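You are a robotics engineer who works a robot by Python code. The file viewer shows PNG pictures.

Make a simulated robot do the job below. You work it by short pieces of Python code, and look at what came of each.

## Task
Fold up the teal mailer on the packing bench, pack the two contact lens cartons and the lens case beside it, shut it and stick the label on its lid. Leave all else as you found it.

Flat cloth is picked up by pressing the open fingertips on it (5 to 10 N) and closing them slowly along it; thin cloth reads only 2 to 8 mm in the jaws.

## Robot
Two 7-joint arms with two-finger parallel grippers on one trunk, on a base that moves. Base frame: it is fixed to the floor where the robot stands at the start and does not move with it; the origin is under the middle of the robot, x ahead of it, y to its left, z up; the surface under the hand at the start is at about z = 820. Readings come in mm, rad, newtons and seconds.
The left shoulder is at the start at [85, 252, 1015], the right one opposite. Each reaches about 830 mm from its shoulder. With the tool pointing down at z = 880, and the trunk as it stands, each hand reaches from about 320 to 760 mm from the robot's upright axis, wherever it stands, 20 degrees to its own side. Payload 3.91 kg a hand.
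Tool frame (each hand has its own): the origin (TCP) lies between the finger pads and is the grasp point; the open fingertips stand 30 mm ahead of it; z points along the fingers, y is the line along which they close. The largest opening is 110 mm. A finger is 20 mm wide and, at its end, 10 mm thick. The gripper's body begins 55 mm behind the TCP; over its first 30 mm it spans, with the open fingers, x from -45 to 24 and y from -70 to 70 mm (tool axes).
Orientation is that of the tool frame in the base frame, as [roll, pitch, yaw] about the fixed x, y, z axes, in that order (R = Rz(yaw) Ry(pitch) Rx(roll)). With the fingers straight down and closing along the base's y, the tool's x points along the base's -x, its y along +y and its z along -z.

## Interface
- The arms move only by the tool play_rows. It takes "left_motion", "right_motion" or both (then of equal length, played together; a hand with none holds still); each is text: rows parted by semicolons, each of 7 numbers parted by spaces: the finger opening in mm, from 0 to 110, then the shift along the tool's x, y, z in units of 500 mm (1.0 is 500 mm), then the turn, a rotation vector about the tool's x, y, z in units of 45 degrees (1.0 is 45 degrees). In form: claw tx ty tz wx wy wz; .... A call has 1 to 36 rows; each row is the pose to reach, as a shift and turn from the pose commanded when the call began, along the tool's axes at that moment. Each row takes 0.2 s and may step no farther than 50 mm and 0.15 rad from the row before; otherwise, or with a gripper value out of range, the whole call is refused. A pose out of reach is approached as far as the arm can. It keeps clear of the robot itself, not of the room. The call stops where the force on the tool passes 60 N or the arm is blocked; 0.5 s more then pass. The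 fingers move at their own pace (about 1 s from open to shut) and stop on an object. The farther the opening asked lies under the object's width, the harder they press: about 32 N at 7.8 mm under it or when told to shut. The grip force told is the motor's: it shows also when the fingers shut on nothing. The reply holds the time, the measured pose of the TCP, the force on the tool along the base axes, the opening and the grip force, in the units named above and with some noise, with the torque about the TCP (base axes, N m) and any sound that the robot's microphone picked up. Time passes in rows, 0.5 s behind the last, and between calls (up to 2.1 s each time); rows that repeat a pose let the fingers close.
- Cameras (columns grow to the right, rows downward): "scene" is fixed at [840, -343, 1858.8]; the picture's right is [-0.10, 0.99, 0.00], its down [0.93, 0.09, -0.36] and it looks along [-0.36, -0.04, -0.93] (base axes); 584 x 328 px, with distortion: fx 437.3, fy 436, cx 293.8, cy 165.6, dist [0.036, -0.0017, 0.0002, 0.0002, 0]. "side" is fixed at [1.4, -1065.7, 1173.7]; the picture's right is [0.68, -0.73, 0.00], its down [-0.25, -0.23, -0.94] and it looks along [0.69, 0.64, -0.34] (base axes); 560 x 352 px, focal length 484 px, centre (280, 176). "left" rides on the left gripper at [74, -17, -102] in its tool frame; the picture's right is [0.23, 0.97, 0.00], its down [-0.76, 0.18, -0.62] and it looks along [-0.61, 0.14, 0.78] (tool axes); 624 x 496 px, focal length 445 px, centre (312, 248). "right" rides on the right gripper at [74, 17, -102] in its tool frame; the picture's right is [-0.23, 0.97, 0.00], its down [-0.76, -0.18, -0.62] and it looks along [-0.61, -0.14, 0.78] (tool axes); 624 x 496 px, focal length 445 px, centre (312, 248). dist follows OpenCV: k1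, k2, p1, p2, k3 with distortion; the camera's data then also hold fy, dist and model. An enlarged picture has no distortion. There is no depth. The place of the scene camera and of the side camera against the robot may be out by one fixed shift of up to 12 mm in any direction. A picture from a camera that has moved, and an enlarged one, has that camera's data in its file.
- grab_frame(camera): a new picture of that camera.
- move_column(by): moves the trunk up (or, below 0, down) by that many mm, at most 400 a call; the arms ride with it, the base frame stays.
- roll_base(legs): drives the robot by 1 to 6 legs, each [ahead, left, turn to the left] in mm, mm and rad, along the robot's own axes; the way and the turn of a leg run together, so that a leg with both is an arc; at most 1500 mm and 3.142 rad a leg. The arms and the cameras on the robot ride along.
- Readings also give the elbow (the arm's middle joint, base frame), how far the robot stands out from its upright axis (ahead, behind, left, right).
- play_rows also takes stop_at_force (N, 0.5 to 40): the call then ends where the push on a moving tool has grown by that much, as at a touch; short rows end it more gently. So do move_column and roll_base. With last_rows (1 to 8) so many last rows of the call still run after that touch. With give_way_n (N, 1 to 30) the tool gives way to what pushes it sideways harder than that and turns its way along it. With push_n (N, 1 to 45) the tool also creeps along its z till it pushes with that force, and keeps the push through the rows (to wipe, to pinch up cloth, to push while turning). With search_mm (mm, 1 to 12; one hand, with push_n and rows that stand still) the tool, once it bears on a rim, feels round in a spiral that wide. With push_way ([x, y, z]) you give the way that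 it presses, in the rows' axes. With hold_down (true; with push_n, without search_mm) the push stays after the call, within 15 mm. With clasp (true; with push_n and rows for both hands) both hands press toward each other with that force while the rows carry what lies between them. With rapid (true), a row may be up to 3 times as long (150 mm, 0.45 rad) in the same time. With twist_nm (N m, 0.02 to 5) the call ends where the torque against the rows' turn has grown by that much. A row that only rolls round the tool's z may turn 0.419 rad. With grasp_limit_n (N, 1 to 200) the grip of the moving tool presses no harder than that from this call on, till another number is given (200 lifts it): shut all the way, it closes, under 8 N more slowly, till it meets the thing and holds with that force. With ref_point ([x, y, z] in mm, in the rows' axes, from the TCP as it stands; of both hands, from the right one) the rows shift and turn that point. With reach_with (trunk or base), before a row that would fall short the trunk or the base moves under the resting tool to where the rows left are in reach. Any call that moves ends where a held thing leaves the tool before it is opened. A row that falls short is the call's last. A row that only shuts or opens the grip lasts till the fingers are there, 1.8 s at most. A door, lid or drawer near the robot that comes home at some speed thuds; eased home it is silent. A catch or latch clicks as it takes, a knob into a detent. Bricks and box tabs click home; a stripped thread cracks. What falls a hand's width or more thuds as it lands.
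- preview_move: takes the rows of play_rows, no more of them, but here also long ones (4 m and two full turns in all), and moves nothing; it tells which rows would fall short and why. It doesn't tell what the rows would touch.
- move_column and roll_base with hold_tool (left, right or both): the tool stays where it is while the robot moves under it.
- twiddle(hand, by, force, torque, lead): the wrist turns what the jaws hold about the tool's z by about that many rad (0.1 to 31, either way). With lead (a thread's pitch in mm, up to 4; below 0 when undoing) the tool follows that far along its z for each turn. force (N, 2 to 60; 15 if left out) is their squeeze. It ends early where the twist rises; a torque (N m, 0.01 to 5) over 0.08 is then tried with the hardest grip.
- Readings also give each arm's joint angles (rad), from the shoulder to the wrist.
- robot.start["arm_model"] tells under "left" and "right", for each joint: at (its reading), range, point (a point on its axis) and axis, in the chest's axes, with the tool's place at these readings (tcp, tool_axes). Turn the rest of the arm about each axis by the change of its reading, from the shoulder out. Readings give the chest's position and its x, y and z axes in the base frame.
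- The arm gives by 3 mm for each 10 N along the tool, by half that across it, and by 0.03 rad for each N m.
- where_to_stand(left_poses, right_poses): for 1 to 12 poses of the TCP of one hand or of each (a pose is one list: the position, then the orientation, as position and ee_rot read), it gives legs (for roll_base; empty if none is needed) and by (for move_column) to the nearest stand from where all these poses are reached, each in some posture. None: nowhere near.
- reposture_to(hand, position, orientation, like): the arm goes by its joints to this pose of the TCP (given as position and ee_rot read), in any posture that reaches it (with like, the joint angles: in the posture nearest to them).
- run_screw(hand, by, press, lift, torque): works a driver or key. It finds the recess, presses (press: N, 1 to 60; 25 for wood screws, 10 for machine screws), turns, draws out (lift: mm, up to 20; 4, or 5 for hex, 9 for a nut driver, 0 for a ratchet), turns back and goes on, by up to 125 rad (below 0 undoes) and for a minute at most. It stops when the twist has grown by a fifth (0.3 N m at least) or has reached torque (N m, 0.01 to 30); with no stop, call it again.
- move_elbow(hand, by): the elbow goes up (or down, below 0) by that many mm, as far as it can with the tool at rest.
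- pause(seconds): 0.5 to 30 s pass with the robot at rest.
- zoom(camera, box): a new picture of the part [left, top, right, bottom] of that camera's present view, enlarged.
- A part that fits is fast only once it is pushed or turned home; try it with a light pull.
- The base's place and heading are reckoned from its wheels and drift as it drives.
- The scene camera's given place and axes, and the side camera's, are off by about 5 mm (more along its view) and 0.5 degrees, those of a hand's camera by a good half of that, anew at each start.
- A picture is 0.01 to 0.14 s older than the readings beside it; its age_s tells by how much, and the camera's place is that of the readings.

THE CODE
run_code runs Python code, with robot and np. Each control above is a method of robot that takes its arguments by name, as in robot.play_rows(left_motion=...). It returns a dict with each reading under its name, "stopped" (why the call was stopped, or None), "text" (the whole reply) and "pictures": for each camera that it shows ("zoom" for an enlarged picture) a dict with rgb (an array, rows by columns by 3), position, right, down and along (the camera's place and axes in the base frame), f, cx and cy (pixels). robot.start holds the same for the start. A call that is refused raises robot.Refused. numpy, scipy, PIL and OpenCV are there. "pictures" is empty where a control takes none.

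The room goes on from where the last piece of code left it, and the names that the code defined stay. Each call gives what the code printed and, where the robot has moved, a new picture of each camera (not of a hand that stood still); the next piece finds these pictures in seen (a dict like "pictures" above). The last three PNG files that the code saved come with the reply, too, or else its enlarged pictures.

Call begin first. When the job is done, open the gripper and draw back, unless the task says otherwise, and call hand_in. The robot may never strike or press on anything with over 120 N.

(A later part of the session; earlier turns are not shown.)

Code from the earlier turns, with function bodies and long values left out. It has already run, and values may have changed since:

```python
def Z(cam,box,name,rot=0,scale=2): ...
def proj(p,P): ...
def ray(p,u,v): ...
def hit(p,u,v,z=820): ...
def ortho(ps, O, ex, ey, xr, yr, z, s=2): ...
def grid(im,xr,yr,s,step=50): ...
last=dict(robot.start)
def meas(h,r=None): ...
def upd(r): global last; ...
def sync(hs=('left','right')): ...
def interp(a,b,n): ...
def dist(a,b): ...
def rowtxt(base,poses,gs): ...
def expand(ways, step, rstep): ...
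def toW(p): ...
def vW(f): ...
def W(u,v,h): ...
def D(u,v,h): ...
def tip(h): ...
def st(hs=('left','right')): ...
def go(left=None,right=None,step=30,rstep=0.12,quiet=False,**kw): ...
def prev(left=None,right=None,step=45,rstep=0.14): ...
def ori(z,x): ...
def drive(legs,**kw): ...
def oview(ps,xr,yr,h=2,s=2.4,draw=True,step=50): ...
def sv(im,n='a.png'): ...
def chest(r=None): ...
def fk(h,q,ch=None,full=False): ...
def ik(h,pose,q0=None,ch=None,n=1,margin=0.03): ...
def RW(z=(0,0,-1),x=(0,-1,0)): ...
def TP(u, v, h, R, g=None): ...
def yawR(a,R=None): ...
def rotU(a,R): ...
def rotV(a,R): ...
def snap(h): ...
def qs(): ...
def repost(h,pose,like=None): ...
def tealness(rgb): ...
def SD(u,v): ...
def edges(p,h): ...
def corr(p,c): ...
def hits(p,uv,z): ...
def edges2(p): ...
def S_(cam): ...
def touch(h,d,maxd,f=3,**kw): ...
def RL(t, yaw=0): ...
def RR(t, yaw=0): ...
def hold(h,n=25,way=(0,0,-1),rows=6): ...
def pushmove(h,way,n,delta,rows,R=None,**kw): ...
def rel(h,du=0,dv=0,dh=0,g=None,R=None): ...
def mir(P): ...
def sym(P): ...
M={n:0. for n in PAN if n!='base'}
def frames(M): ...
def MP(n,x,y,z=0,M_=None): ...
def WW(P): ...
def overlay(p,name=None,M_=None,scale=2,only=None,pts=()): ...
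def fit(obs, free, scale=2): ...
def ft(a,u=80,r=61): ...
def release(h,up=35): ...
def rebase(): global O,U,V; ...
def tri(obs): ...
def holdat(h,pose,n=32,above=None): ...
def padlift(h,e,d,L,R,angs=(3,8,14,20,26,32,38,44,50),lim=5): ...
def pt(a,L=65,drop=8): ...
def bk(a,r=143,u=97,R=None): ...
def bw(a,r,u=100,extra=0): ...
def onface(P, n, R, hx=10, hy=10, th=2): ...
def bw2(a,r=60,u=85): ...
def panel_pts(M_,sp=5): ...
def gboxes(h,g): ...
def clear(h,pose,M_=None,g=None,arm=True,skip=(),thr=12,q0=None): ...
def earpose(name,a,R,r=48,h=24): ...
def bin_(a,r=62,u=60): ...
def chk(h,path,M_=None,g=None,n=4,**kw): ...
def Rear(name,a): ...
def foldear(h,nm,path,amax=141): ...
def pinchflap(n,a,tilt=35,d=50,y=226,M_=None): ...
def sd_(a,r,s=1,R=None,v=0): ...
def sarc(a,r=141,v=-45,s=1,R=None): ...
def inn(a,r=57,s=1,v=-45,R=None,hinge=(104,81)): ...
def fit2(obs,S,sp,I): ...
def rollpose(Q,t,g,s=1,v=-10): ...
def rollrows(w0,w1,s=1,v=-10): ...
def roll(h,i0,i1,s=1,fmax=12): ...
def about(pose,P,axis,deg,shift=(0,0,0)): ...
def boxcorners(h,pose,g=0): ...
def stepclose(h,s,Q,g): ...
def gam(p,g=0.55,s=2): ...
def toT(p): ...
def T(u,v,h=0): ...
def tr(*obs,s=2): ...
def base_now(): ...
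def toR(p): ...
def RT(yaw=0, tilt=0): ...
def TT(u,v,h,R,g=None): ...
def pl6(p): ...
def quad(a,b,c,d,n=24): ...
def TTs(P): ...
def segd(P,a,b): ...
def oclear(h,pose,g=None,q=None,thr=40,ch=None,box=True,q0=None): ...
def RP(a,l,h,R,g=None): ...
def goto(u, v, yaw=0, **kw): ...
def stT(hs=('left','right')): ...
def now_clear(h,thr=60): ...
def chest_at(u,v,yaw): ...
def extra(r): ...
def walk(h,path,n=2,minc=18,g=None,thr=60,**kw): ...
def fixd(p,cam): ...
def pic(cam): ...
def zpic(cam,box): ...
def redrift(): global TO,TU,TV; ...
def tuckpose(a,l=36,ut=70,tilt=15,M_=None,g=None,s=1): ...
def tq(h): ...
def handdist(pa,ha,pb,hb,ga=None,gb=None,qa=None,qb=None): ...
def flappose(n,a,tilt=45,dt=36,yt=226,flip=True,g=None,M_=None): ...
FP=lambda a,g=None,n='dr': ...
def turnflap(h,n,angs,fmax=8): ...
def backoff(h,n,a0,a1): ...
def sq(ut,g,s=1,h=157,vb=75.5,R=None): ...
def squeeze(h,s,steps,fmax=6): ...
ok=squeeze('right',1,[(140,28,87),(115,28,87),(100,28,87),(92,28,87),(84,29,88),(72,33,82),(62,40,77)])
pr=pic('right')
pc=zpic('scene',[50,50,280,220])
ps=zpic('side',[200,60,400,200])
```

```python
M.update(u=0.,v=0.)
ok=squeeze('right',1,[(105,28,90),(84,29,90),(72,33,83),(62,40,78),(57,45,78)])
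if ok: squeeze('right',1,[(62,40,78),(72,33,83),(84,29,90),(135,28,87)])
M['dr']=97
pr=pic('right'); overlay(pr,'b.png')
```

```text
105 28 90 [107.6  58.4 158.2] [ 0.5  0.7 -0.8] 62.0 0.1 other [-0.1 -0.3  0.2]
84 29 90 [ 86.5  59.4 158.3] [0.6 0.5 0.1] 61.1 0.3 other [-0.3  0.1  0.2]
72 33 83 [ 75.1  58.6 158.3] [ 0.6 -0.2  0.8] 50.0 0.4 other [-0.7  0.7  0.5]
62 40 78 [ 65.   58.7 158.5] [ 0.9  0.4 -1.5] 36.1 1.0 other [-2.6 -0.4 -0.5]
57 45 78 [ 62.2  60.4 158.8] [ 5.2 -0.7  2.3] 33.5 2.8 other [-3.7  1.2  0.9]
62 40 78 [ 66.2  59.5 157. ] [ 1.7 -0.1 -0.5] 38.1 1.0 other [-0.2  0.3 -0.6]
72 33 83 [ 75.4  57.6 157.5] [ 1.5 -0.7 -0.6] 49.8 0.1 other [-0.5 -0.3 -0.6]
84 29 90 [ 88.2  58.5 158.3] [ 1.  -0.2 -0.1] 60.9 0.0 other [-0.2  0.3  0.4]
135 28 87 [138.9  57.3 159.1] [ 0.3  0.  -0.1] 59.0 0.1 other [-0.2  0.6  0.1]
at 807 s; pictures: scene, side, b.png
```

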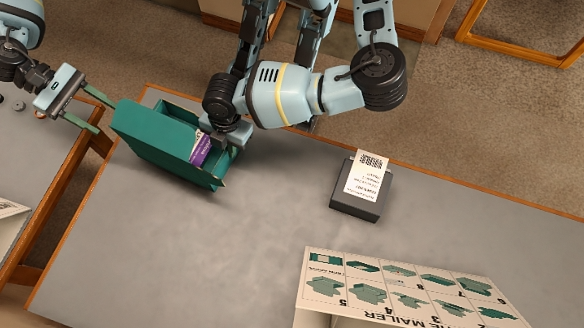

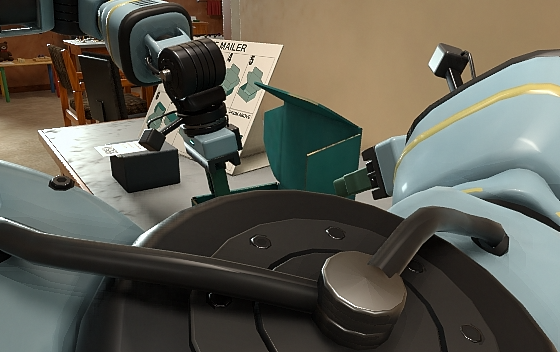

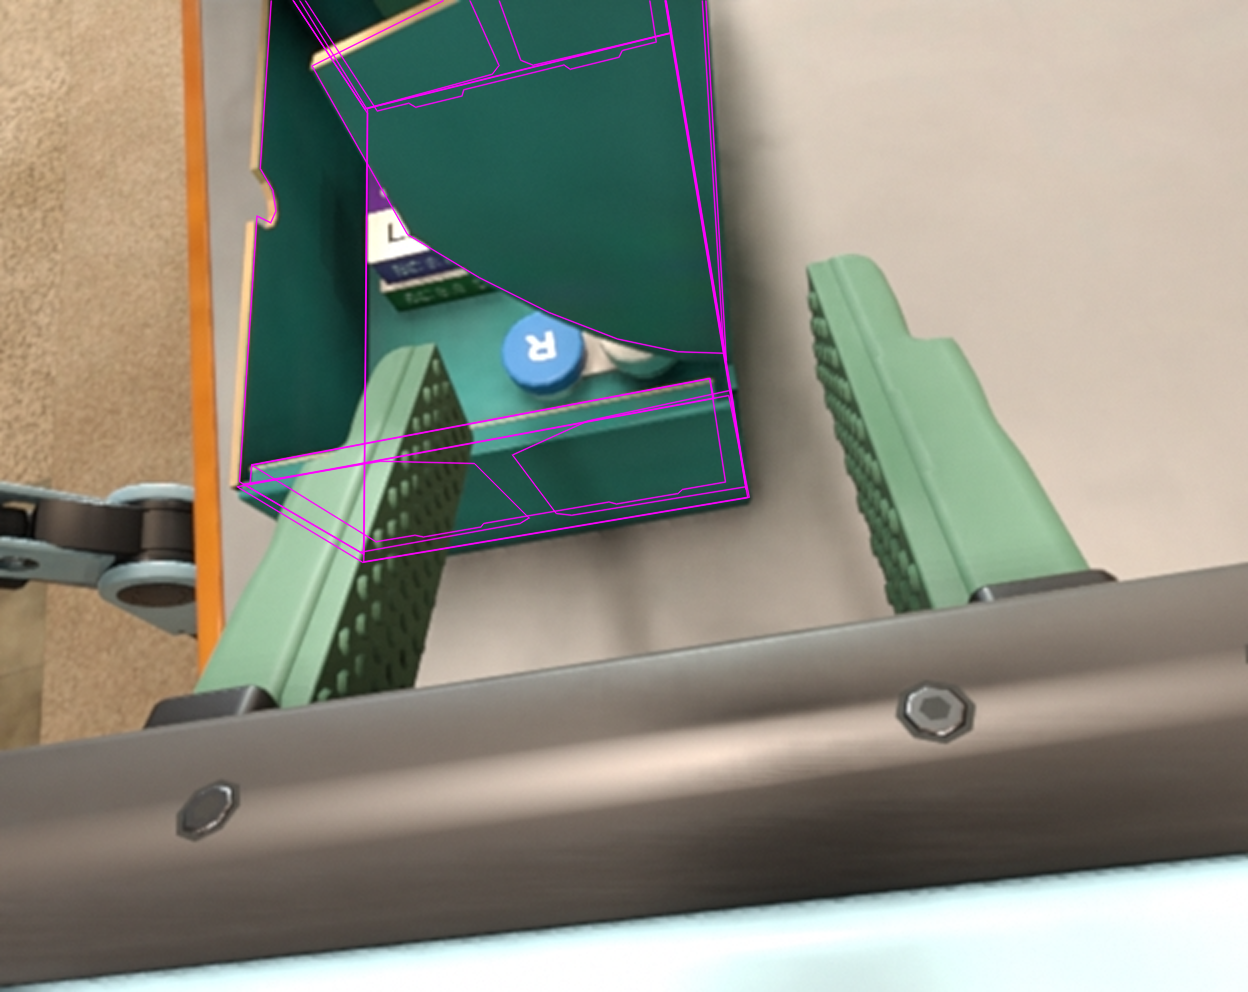

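```python
Rh=rotU(20,RW())
go(left=[rel('left',g=34)]*3,quiet=True)
pathL=[TP(-105,-38,125,rotU(10,RW())),TP(-200,-20,190,RL(20))]
p0=FP(0,30,'dl'); preL=(p0[0]-p0[1][:,2]*60,p0[1],30); pathL+=[preL]
pathR=[sq(175,60,1,h=175,vb=70),TP(165,-50,150,RR(20),34),TP(105,-62,125,Rh),TP(105,-36,52,Rh)]
chk('left',pathL+[p0]); chk('right',pathR); print([oclear('left',p,box=False) for p in pathL[1:]+[p0]])
prev(left=pathL+[p0]+[FP(a,None,'dl') for a in (30,60,98)]); prev(right=pathR)
go(left=pathL,right=pathR[:3])
pl=pic('left'); overlay(pl,'a.png'); pr=pic('right'); overlay(pr,'b.png')
```

```text
seg 0 [(11.7, 'tipA', 'Sl')]
 seg 3 [(11.7, 'finB', 'Sr'), (11.7, 'tipB', 'Sr')]
[[], [], []]
33 rows: left hand would fall short: row 32, 33 (row 32: joint 7 at its end (1 is at the shoulder); short by 2.0 mm and 1.85 rad; another posture of the arm reaches the last pose; with reach_with the robot looks for a place from which the rows are in reach)
22 rows: every row is in reach
l tip [-178.6   81.7  194.6] F [-0.1 -0.7 -0.1] open 29.8 gf 0.0 err 1.7 0.003
r tip [104.6 -62.6 126.7] F [ 0.3 -0.4 -1.5] open 33.8 gf 0.1 err 1.8 0.011
at 815 s; pictures: scene, right, left, side, a.png, b.png
```

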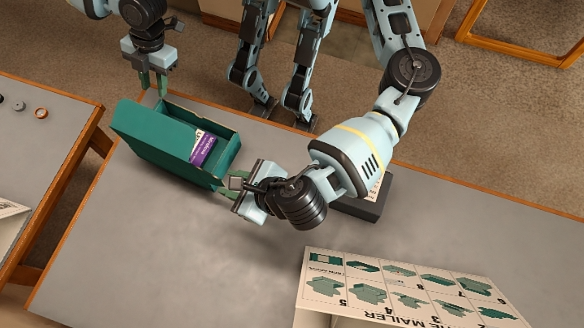

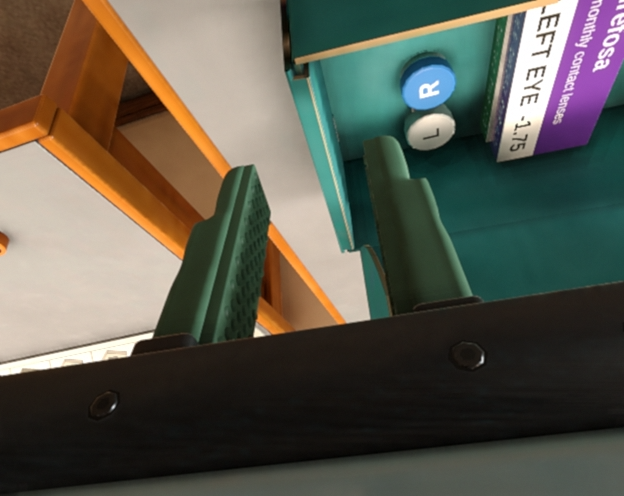

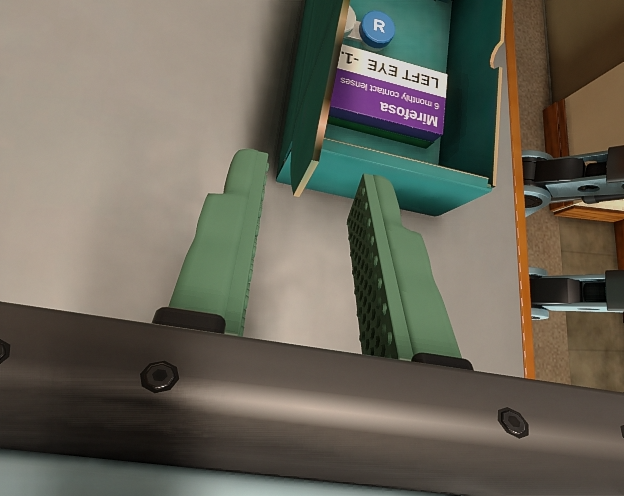

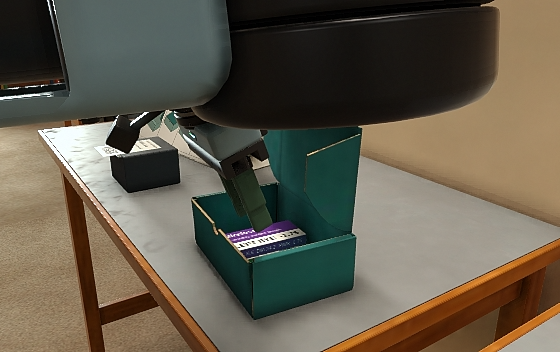

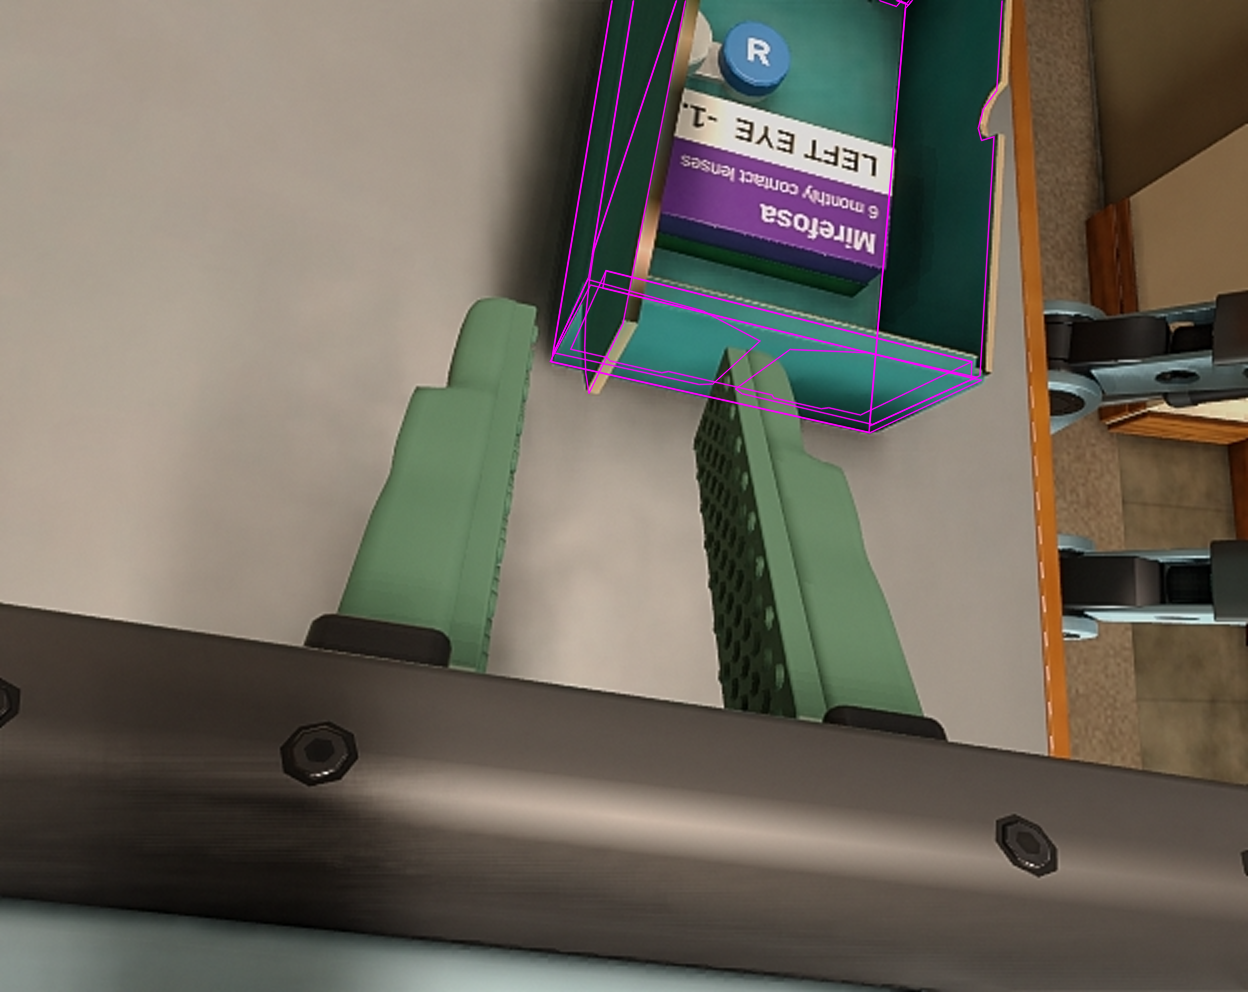

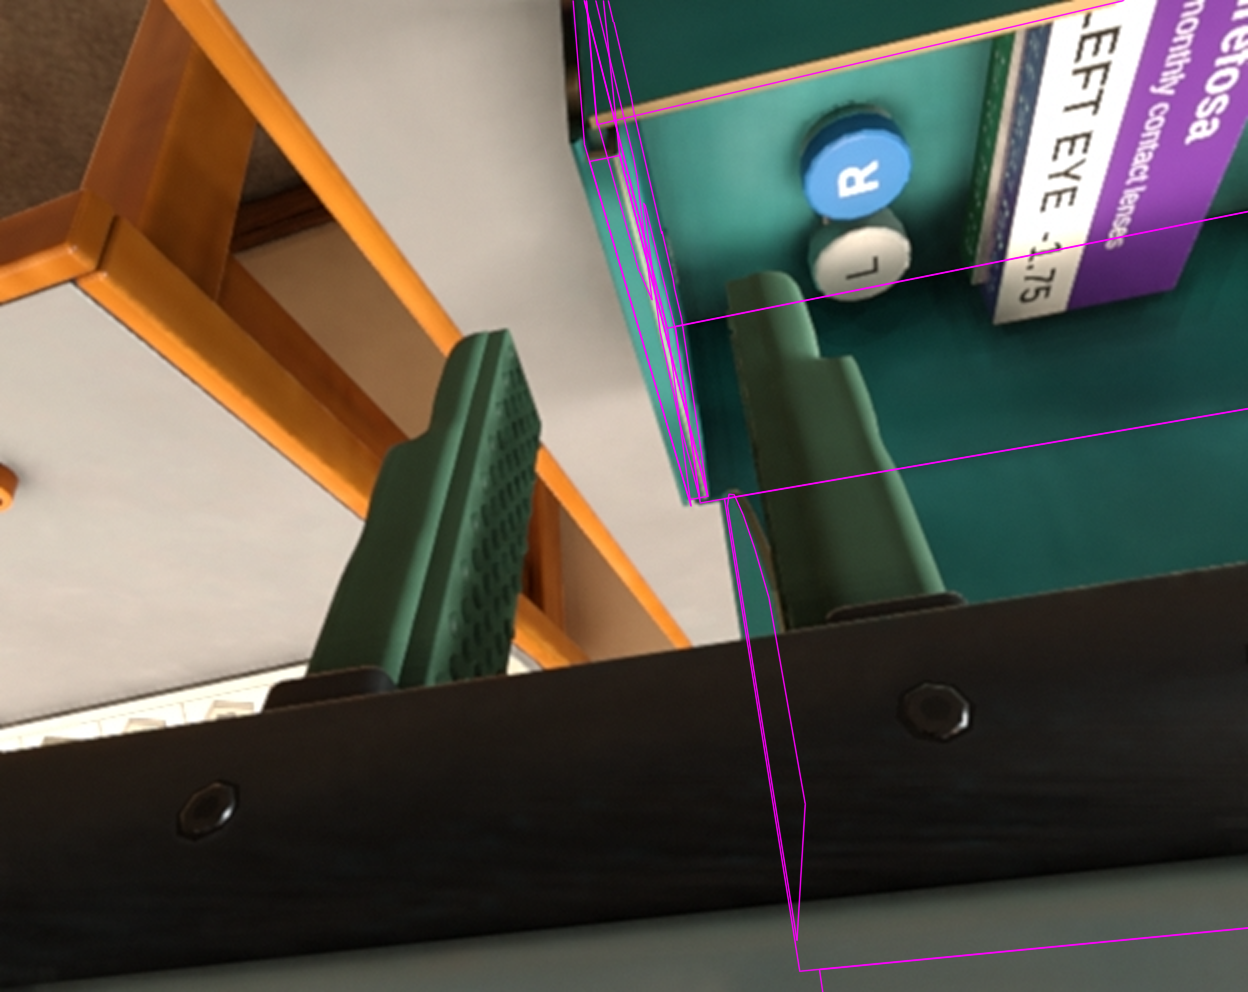

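```python
qs()
prev(left=[p0]+[FP(a,None,'dl') for a in (14,28,42,56,70,84,98)],rstep=0.07)
q=None
for a in (0,14,28,42,56,70,84,98):
    s=ik('left',FP(a,None,'dl'),q0=q); q=s[0][0] if s else q; print(a,q.round(2) if s else None,handdist(FP(a,None,'dl'),'left',pathR[-1],'right',3,9,qa=q))
```

```text
l [2.0, 0.754, -1.536, 1.1, -0.74, 1.358, -1.274] elbow [-424. -204.  329.]
r [2.121, 0.476, -1.688, 2.059, -1.873, 1.466, -1.548] elbow [ 412. -169.  363.]
30 rows: every row is in reach
0 [ 1.94  0.71 -1.56  1.18 -0.77  1.22 -1.24] 202
14 [ 1.99  0.85 -1.62  1.47 -0.88  0.93 -0.94] 195
28 [ 2.1   0.93 -1.77  1.7  -1.1   0.67 -0.52] 188
42 [ 2.29  0.93 -2.01  1.89 -1.54  0.49  0.15] 170
56 [ 2.35  0.88 -2.06  2.02 -2.08  0.6   0.9 ] 146
70 [ 2.31  0.8  -1.99  2.1  -2.3   0.89  1.31] 120
84 [ 2.28  0.67 -1.95  2.1  -2.34  1.17  1.59] 92
98 [ 2.26  0.52 -1.92  2.04 -2.29  1.41  1.8 ] 62
at 815 s; pictures: scene, side
```

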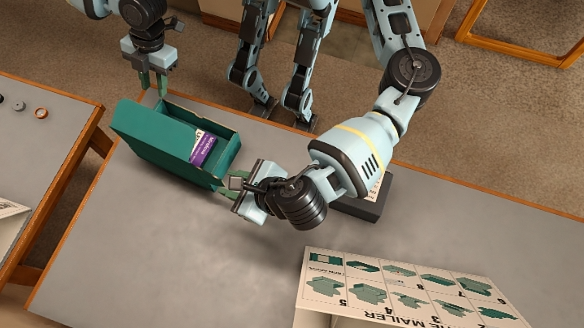

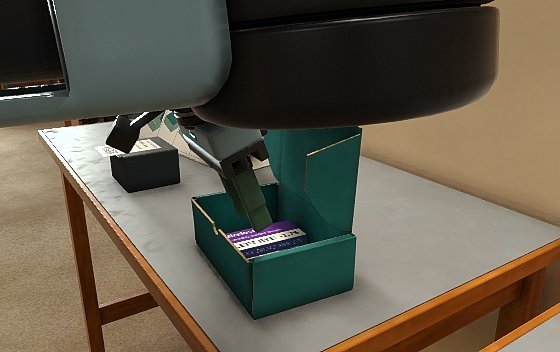

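```python
r=upd(robot.move_elbow(hand='left',by=-55.)); print(extra(r)); qs(); now_clear('left')
go(right=[TP(105.5,-36,52,Rh)],step=12,quiet=True); go(right=[rel('right',g=0)]*4,grasp_limit_n=200)
go(left=[p0],step=10,quiet=True); go(left=[p0[:2]+(3,)]*4,quiet=True,grasp_limit_n=200)
print(turnflap('left','dl',(14,28,42,56,70,84,98)))
pl=pic('left'); overlay(pl,'b.png')
```

```text
[]
l [1.782, 0.71, -1.077, 1.105, -1.052, 1.506, -1.145] elbow [-417. -205.  280.]
r [2.143, 0.476, -1.691, 2.061, -1.859, 1.463, -1.543] elbow [ 410. -170.  363.]
left clear [(23, 'tipA', 'box')]
r tip [105.  -35.   52.5] F [ 0.4 -0.7  0.9] open 8.8 gf 32.0 err 1.0 0.010
14 [ 0.5 -0.9 -0.7] [-0.02  0.06 -0.11] 3.7 2.3 other [-0.8  0.5 -0.7] [ 1.7  0.8 -1.1  1.5 -1.2  1.1 -0.8]
28 [-0.6 -0.4 -0.4] [ 0.   -0.04 -0.12] 4.1 3.4 other [0.3 0.  0.3] [ 1.7  0.9 -1.2  1.7 -1.4  0.9 -0.4]
42 [-1.2  0.4  0.8] [-0.02 -0.02 -0.09] 4.0 2.8 other [ 1.2 -0.  -0.7] [ 1.7  0.9 -1.2  1.9 -1.8  0.9  0.1]
56 [-0.4  0.6  0.4] [-0.04  0.03 -0.06] 3.7 1.8 other [ 0.6 -0.1  0.4] [ 1.7  0.9 -1.3  2.  -2.1  1.   0.6]
70 [-0.7  0.5 -0.4] [-0.01  0.02 -0.06] 3.6 2.4 other [ 0.5 -0.6  0.2] [ 1.7  0.8 -1.3  2.1 -2.3  1.2  1. ]
84 [-0.6  0.8 -0.1] [-0.    0.01 -0.06] 3.6 1.5 other [ 0.3 -0.4  0. ] [ 1.7  0.7 -1.3  2.1 -2.5  1.5  1.2]
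98 [-0.6 -0.1  0.4] [-0.04 -0.01 -0.05] 3.6 1.4 other [ 1.9  0.1 -0.5] [ 1.8  0.5 -1.3  2.  -2.5  1.7  1.4]
True
at 831 s; pictures: scene, right, left, side, b.png
```

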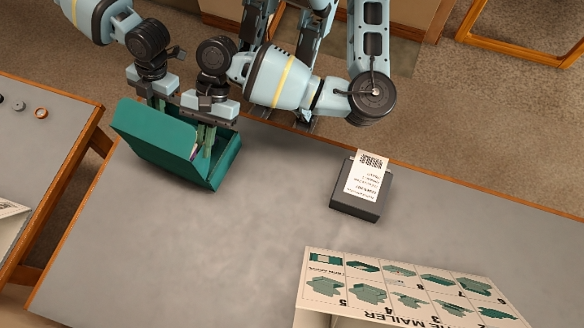

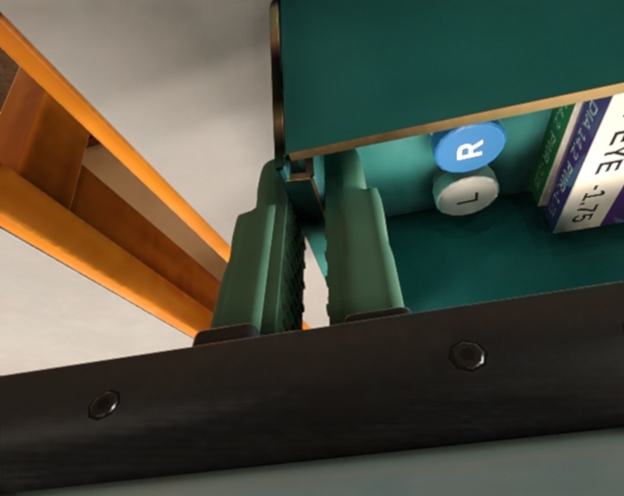

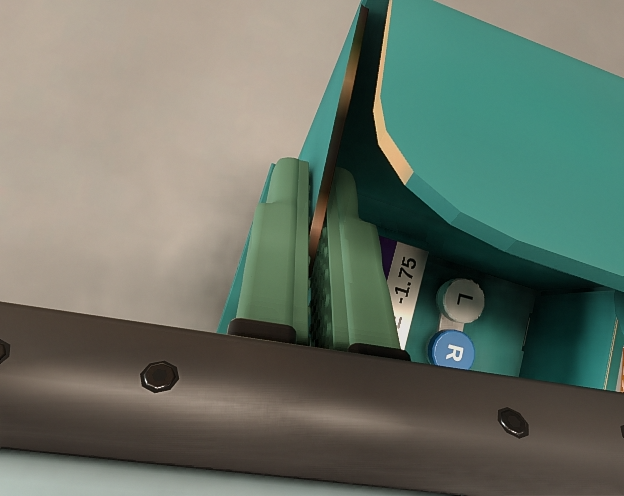

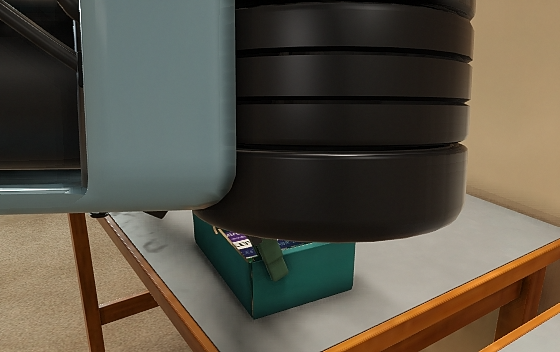

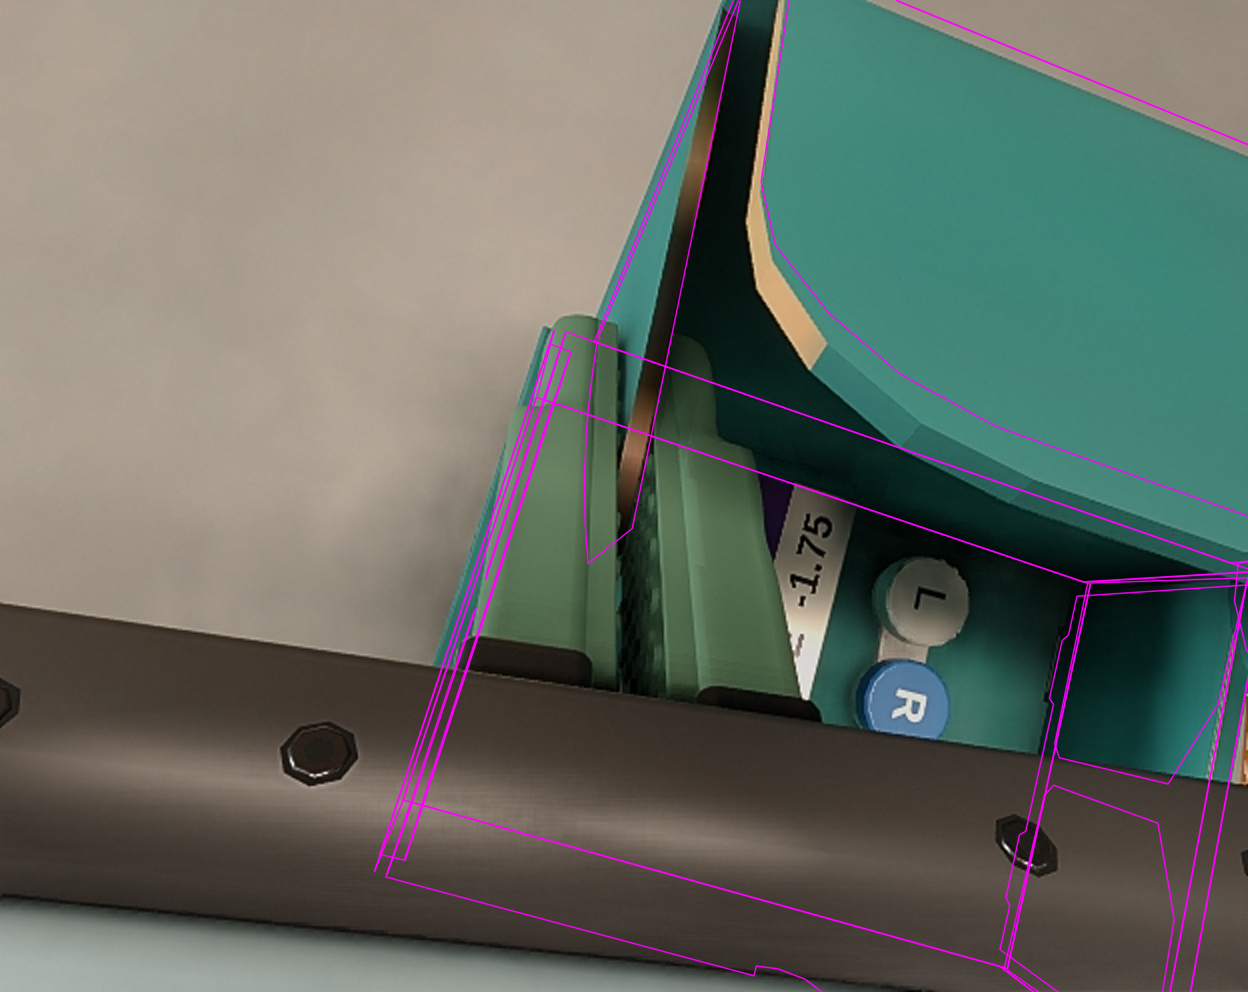

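```python
backoff('left','dl',98,64); M['dl']=62
pre=sq(165,62,-1,h=175,vb=91); mid=sq(175,50,-1,h=190,vb=50)
chk('left',[mid,pre]); print(oclear('left',pre,box=False)); prev(left=[mid,pre,sq(97,62,-1,vb=91),sq(57,33,-1,vb=78)],rstep=0.08)
go(left=[mid,pre],step=20,rstep=0.08); qs(); now_clear('left')
pl=pic('left'); overlay(pl,'b.png')
```

```text
[]
19 rows: every row is in reach
l tip [-169.9   59.8  173.5] F [-0.4 -0.6 -0.8] open 62.6 gf 0.0 err 1.4 0.006
l [1.63, 0.81, -1.045, 1.258, -0.915, 1.337, -1.257] elbow [-442. -235.  250.]
r [2.011, 0.45, -1.78, 1.943, -2.016, 1.356, -1.581] elbow [ 405. -168.  320.]
left clear [(36, 'tipA', 'box')]
at 839 s; pictures: scene, left, side, b.png
```

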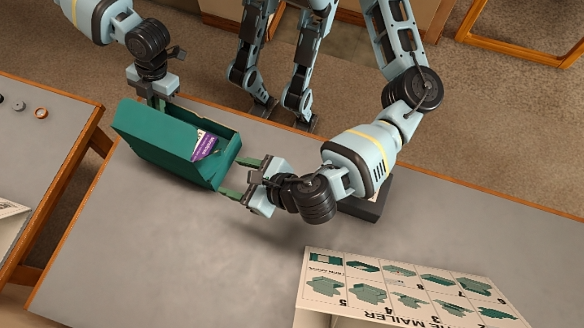

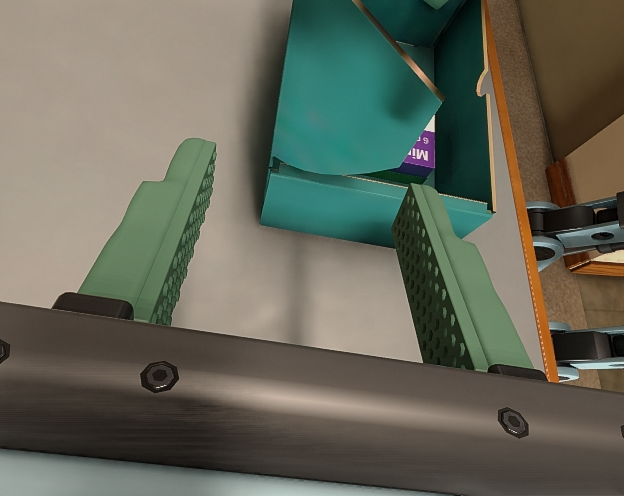

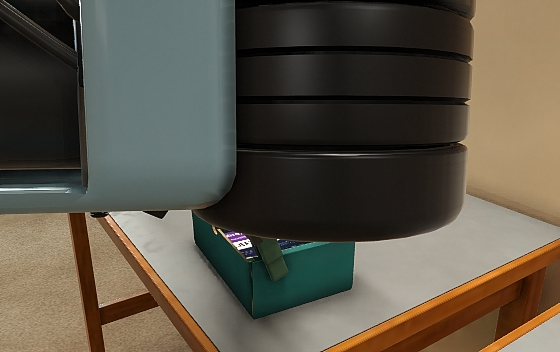

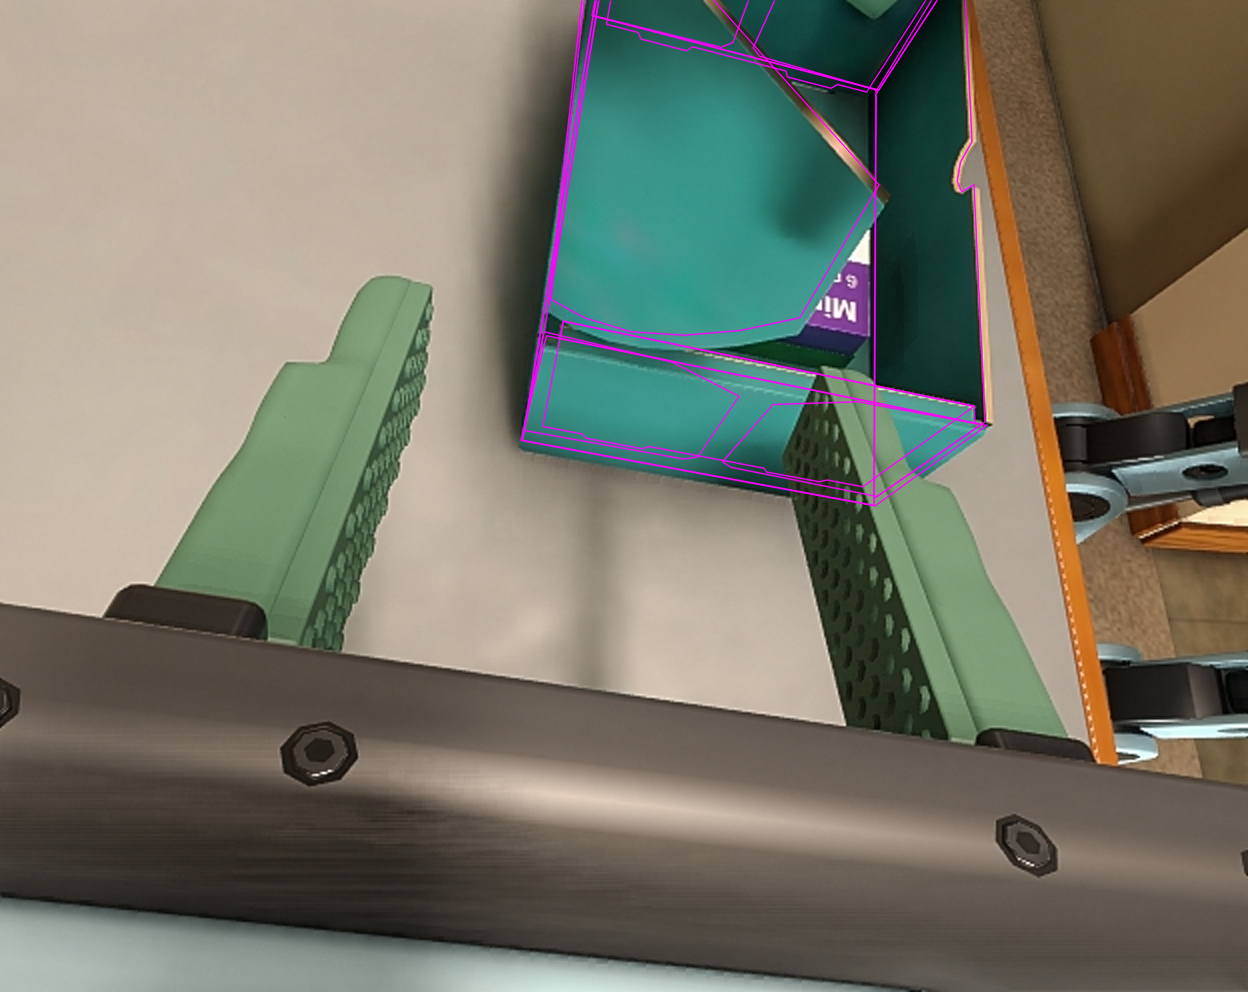

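```python
ok=squeeze('left',-1,[(140,29,91),(115,29,91),(100,29,91),(92,29,91),(84,30,91),(72,34,84),(63,41,79),(58,46,79)],fmax=7)
pl=pic('left'); M['dl']=143; overlay(pl,'a.png')
if ok: squeeze('left',-1,[(63,41,79),(72,34,84),(84,30,91),(135,29,91)])
M['dl']=97
pl=pic('left'); overlay(pl,'b.png')
```

```text
140 29 91 [-145.5   59.4  155.5] [0.5 0.1 0.3] 62.6 0.0 other [ 0.2  0.8 -0.7]
115 29 91 [-121.8   59.4  155.9] [-0.3 -1.   0. ] 62.6 0.0 other [-0.6 -0.2 -0.7]
100 29 91 [-104.5   60.1  156.6] [-2.1 -0.5  0. ] 62.6 0.4 other [-0.2  0.5  0.3]
92 29 91 [-96.8  60.6 156.7] [-0.8 -1.2  0.5] 62.2 0.2 other [ 1.3  0.4 -0.2]
84 30 91 [-88.7  60.  155.2] [-1.1 -0.1  1.1] 61.8 0.5 other [0.9 1.6 1.2]
72 34 84 [-77.3  58.6 156.1] [-2.1 -0.2  1.2] 49.7 0.4 other [ 2.   0.1 -0.1]
63 41 79 [-68.3  61.  156. ] [-2.7 -0.4  0.8] 37.8 0.9 other [ 1.8  0.8 -0.1]
58 46 79 [-64.2  63.9 157.6] [-2.7  0.1  0.7] 32.8 1.5 other [3.  0.6 0.4]
63 41 79 [-67.   60.7 155. ] [-1.7 -0.5 -0.7] 37.9 1.1 other [ 1.4  0.4 -0.1]
72 34 84 [-75.7  59.5 154.2] [-0.8 -0.6  0.1] 50.1 0.7 other [0.4 0.6 0. ]
84 30 91 [-88.9  60.7 155.7] [-0.1 -0.  -1.7] 61.2 0.5 other [-0.6 -0.   0.6]
135 29 91 [-139.8   60.8  155.3] [-0.2 -0.4  0.2] 61.8 0.1 other [ 0.2 -0.5  0.2]
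at 852 s; pictures: scene, left, side, a.png, b.png
```

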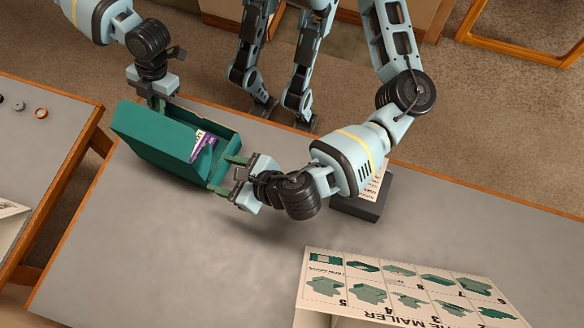

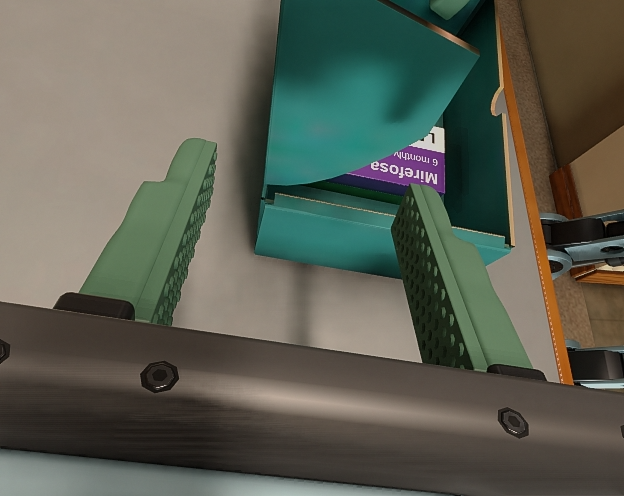

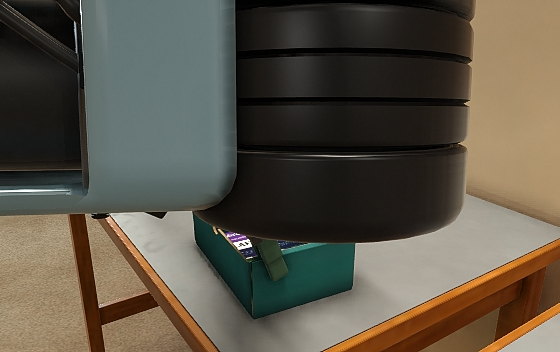

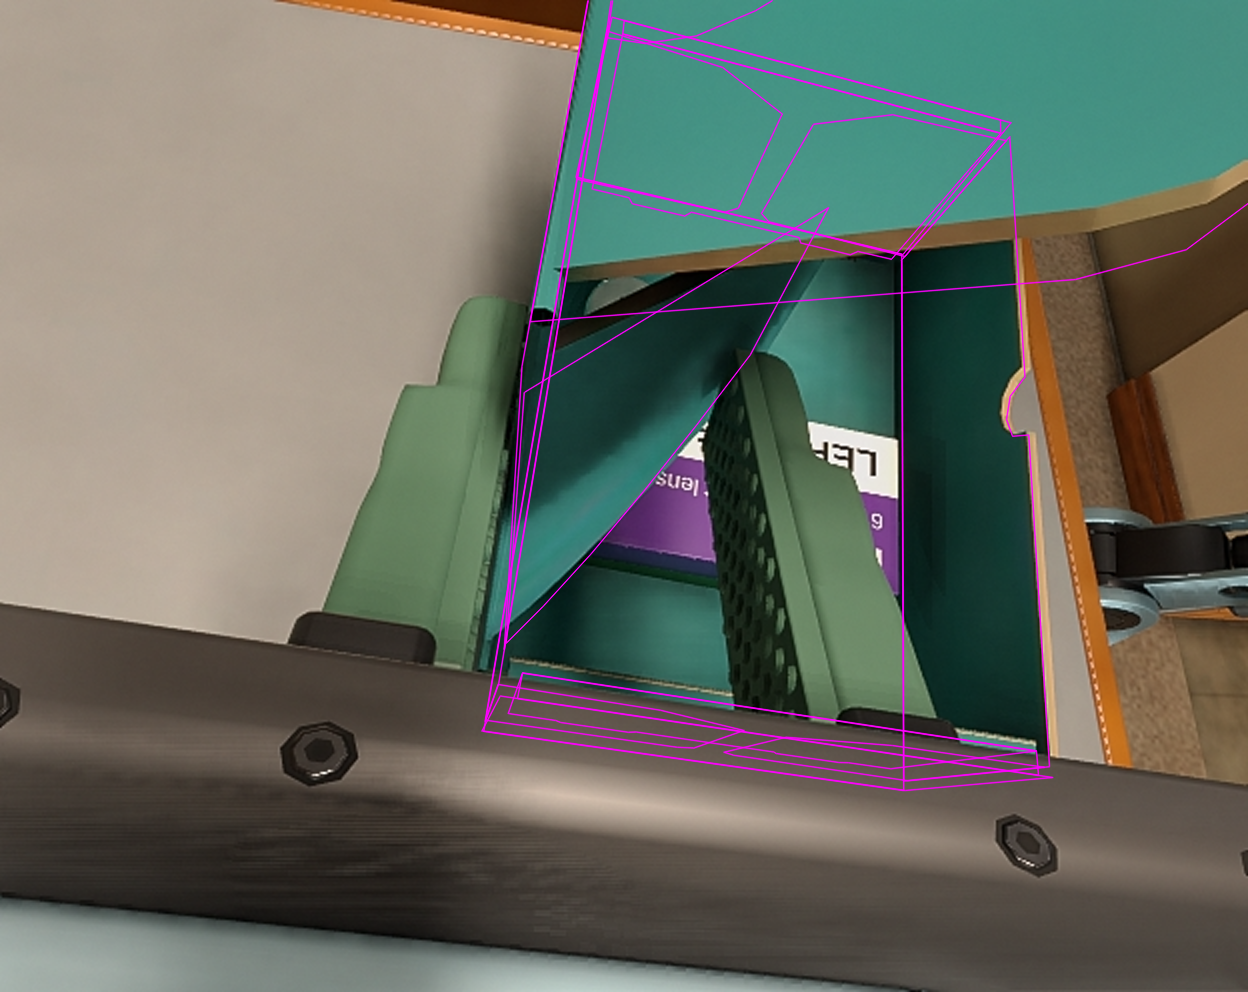

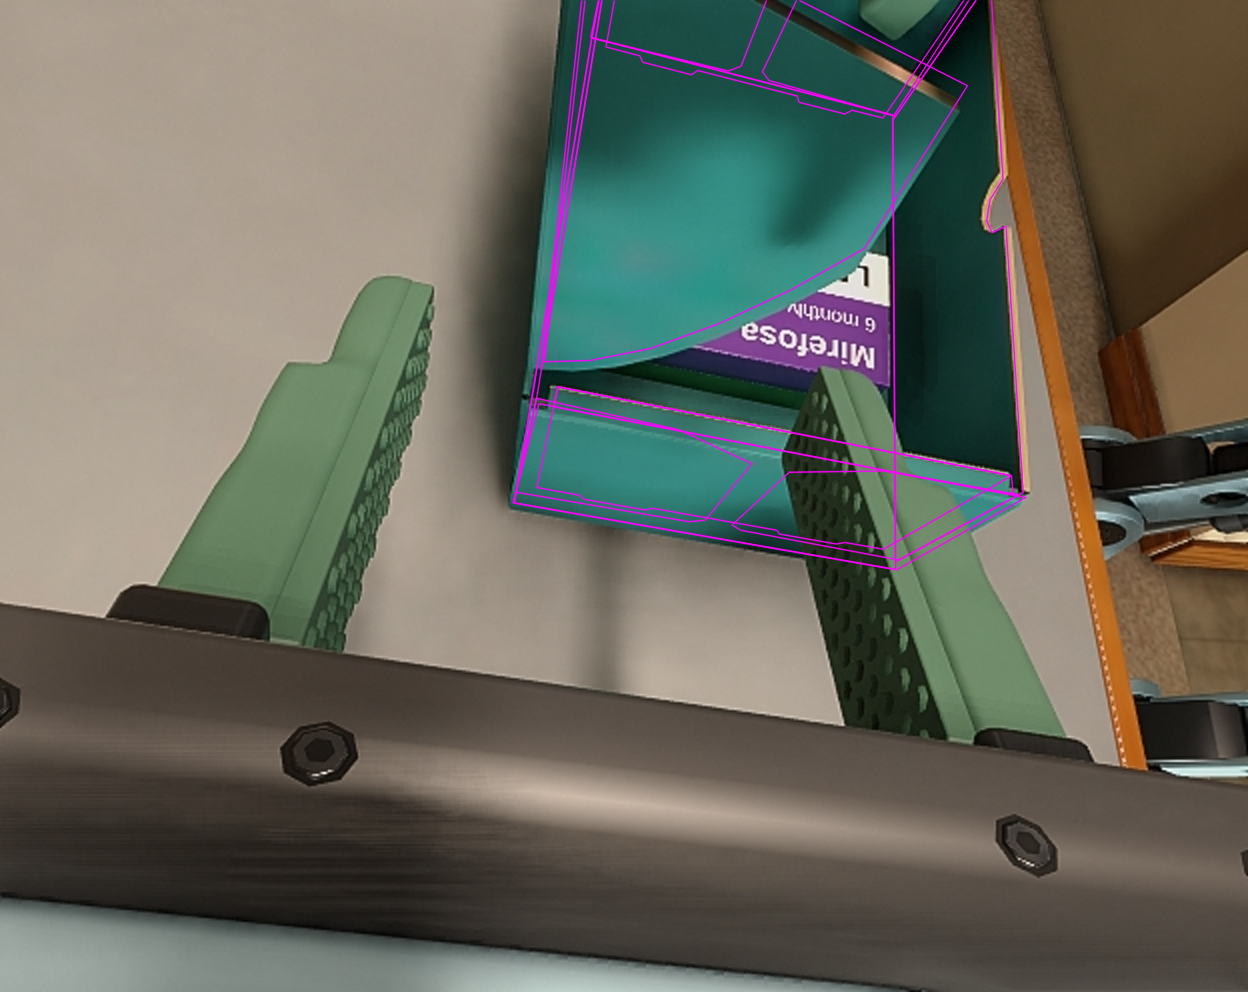

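```python
fit([(pl,'dl',-164,251,957,106),(pl,'dl',-164,206,858,258)],['dl','lid'])
ok=squeeze('left',-1,[(105,30,93),(84,31,93),(72,36,85),(63,42,79),(56,49,79)],fmax=7)
if ok: squeeze('left',-1,[(63,42,79),(72,36,85),(84,31,93),(135,29,91)])
M['dl']=97
pl=pic('left'); overlay(pl,'b.png')
```

```text
{'dl': 91.7, 'lid': -4.6} res 6.6
105 30 93 [-110.1   62.8  156.3] [0.4 0.  0.7] 63.0 0.2 other [-0.3  1.1  0.8]
84 31 93 [-89.1  62.  154.7] [-1.1  0.2 -0.1] 62.1 0.0 other [0.6 0.4 0.4]
72 36 85 [-78.2  60.8 155.7] [-0.8  0.2  0.7] 49.2 0.0 other [0.2 0.2 0.2]
63 42 79 [-68.4  61.9 156.4] [-2.2 -0.3  0.7] 34.9 1.4 other [1.6 0.9 0.2]
56 49 79 [-62.2  63.  155. ] [-4.9 -0.1  1.9] 32.5 9.7 other [ 4.9  0.1 -0.2]
63 42 79 [-67.8  62.1 155.7] [-1.  -0.1  0.3] 35.3 0.8 other [ 0.9 -0.5  0.7]
72 36 85 [-76.2  61.5 155.8] [-0.4 -1.3 -0.1] 49.2 0.0 other [-0.1 -0.8  0.1]
84 31 93 [-88.6  62.2 156.8] [-0.3  0.1 -0.3] 62.1 0.1 other [ 0.5 -0.5  0.4]
135 29 91 [-139.4   60.8  156.3] [ 0.3  0.1 -0.4] 62.1 0.1 other [ 1.   0.4 -0.3]
at 863 s; pictures: scene, side, b.png
```

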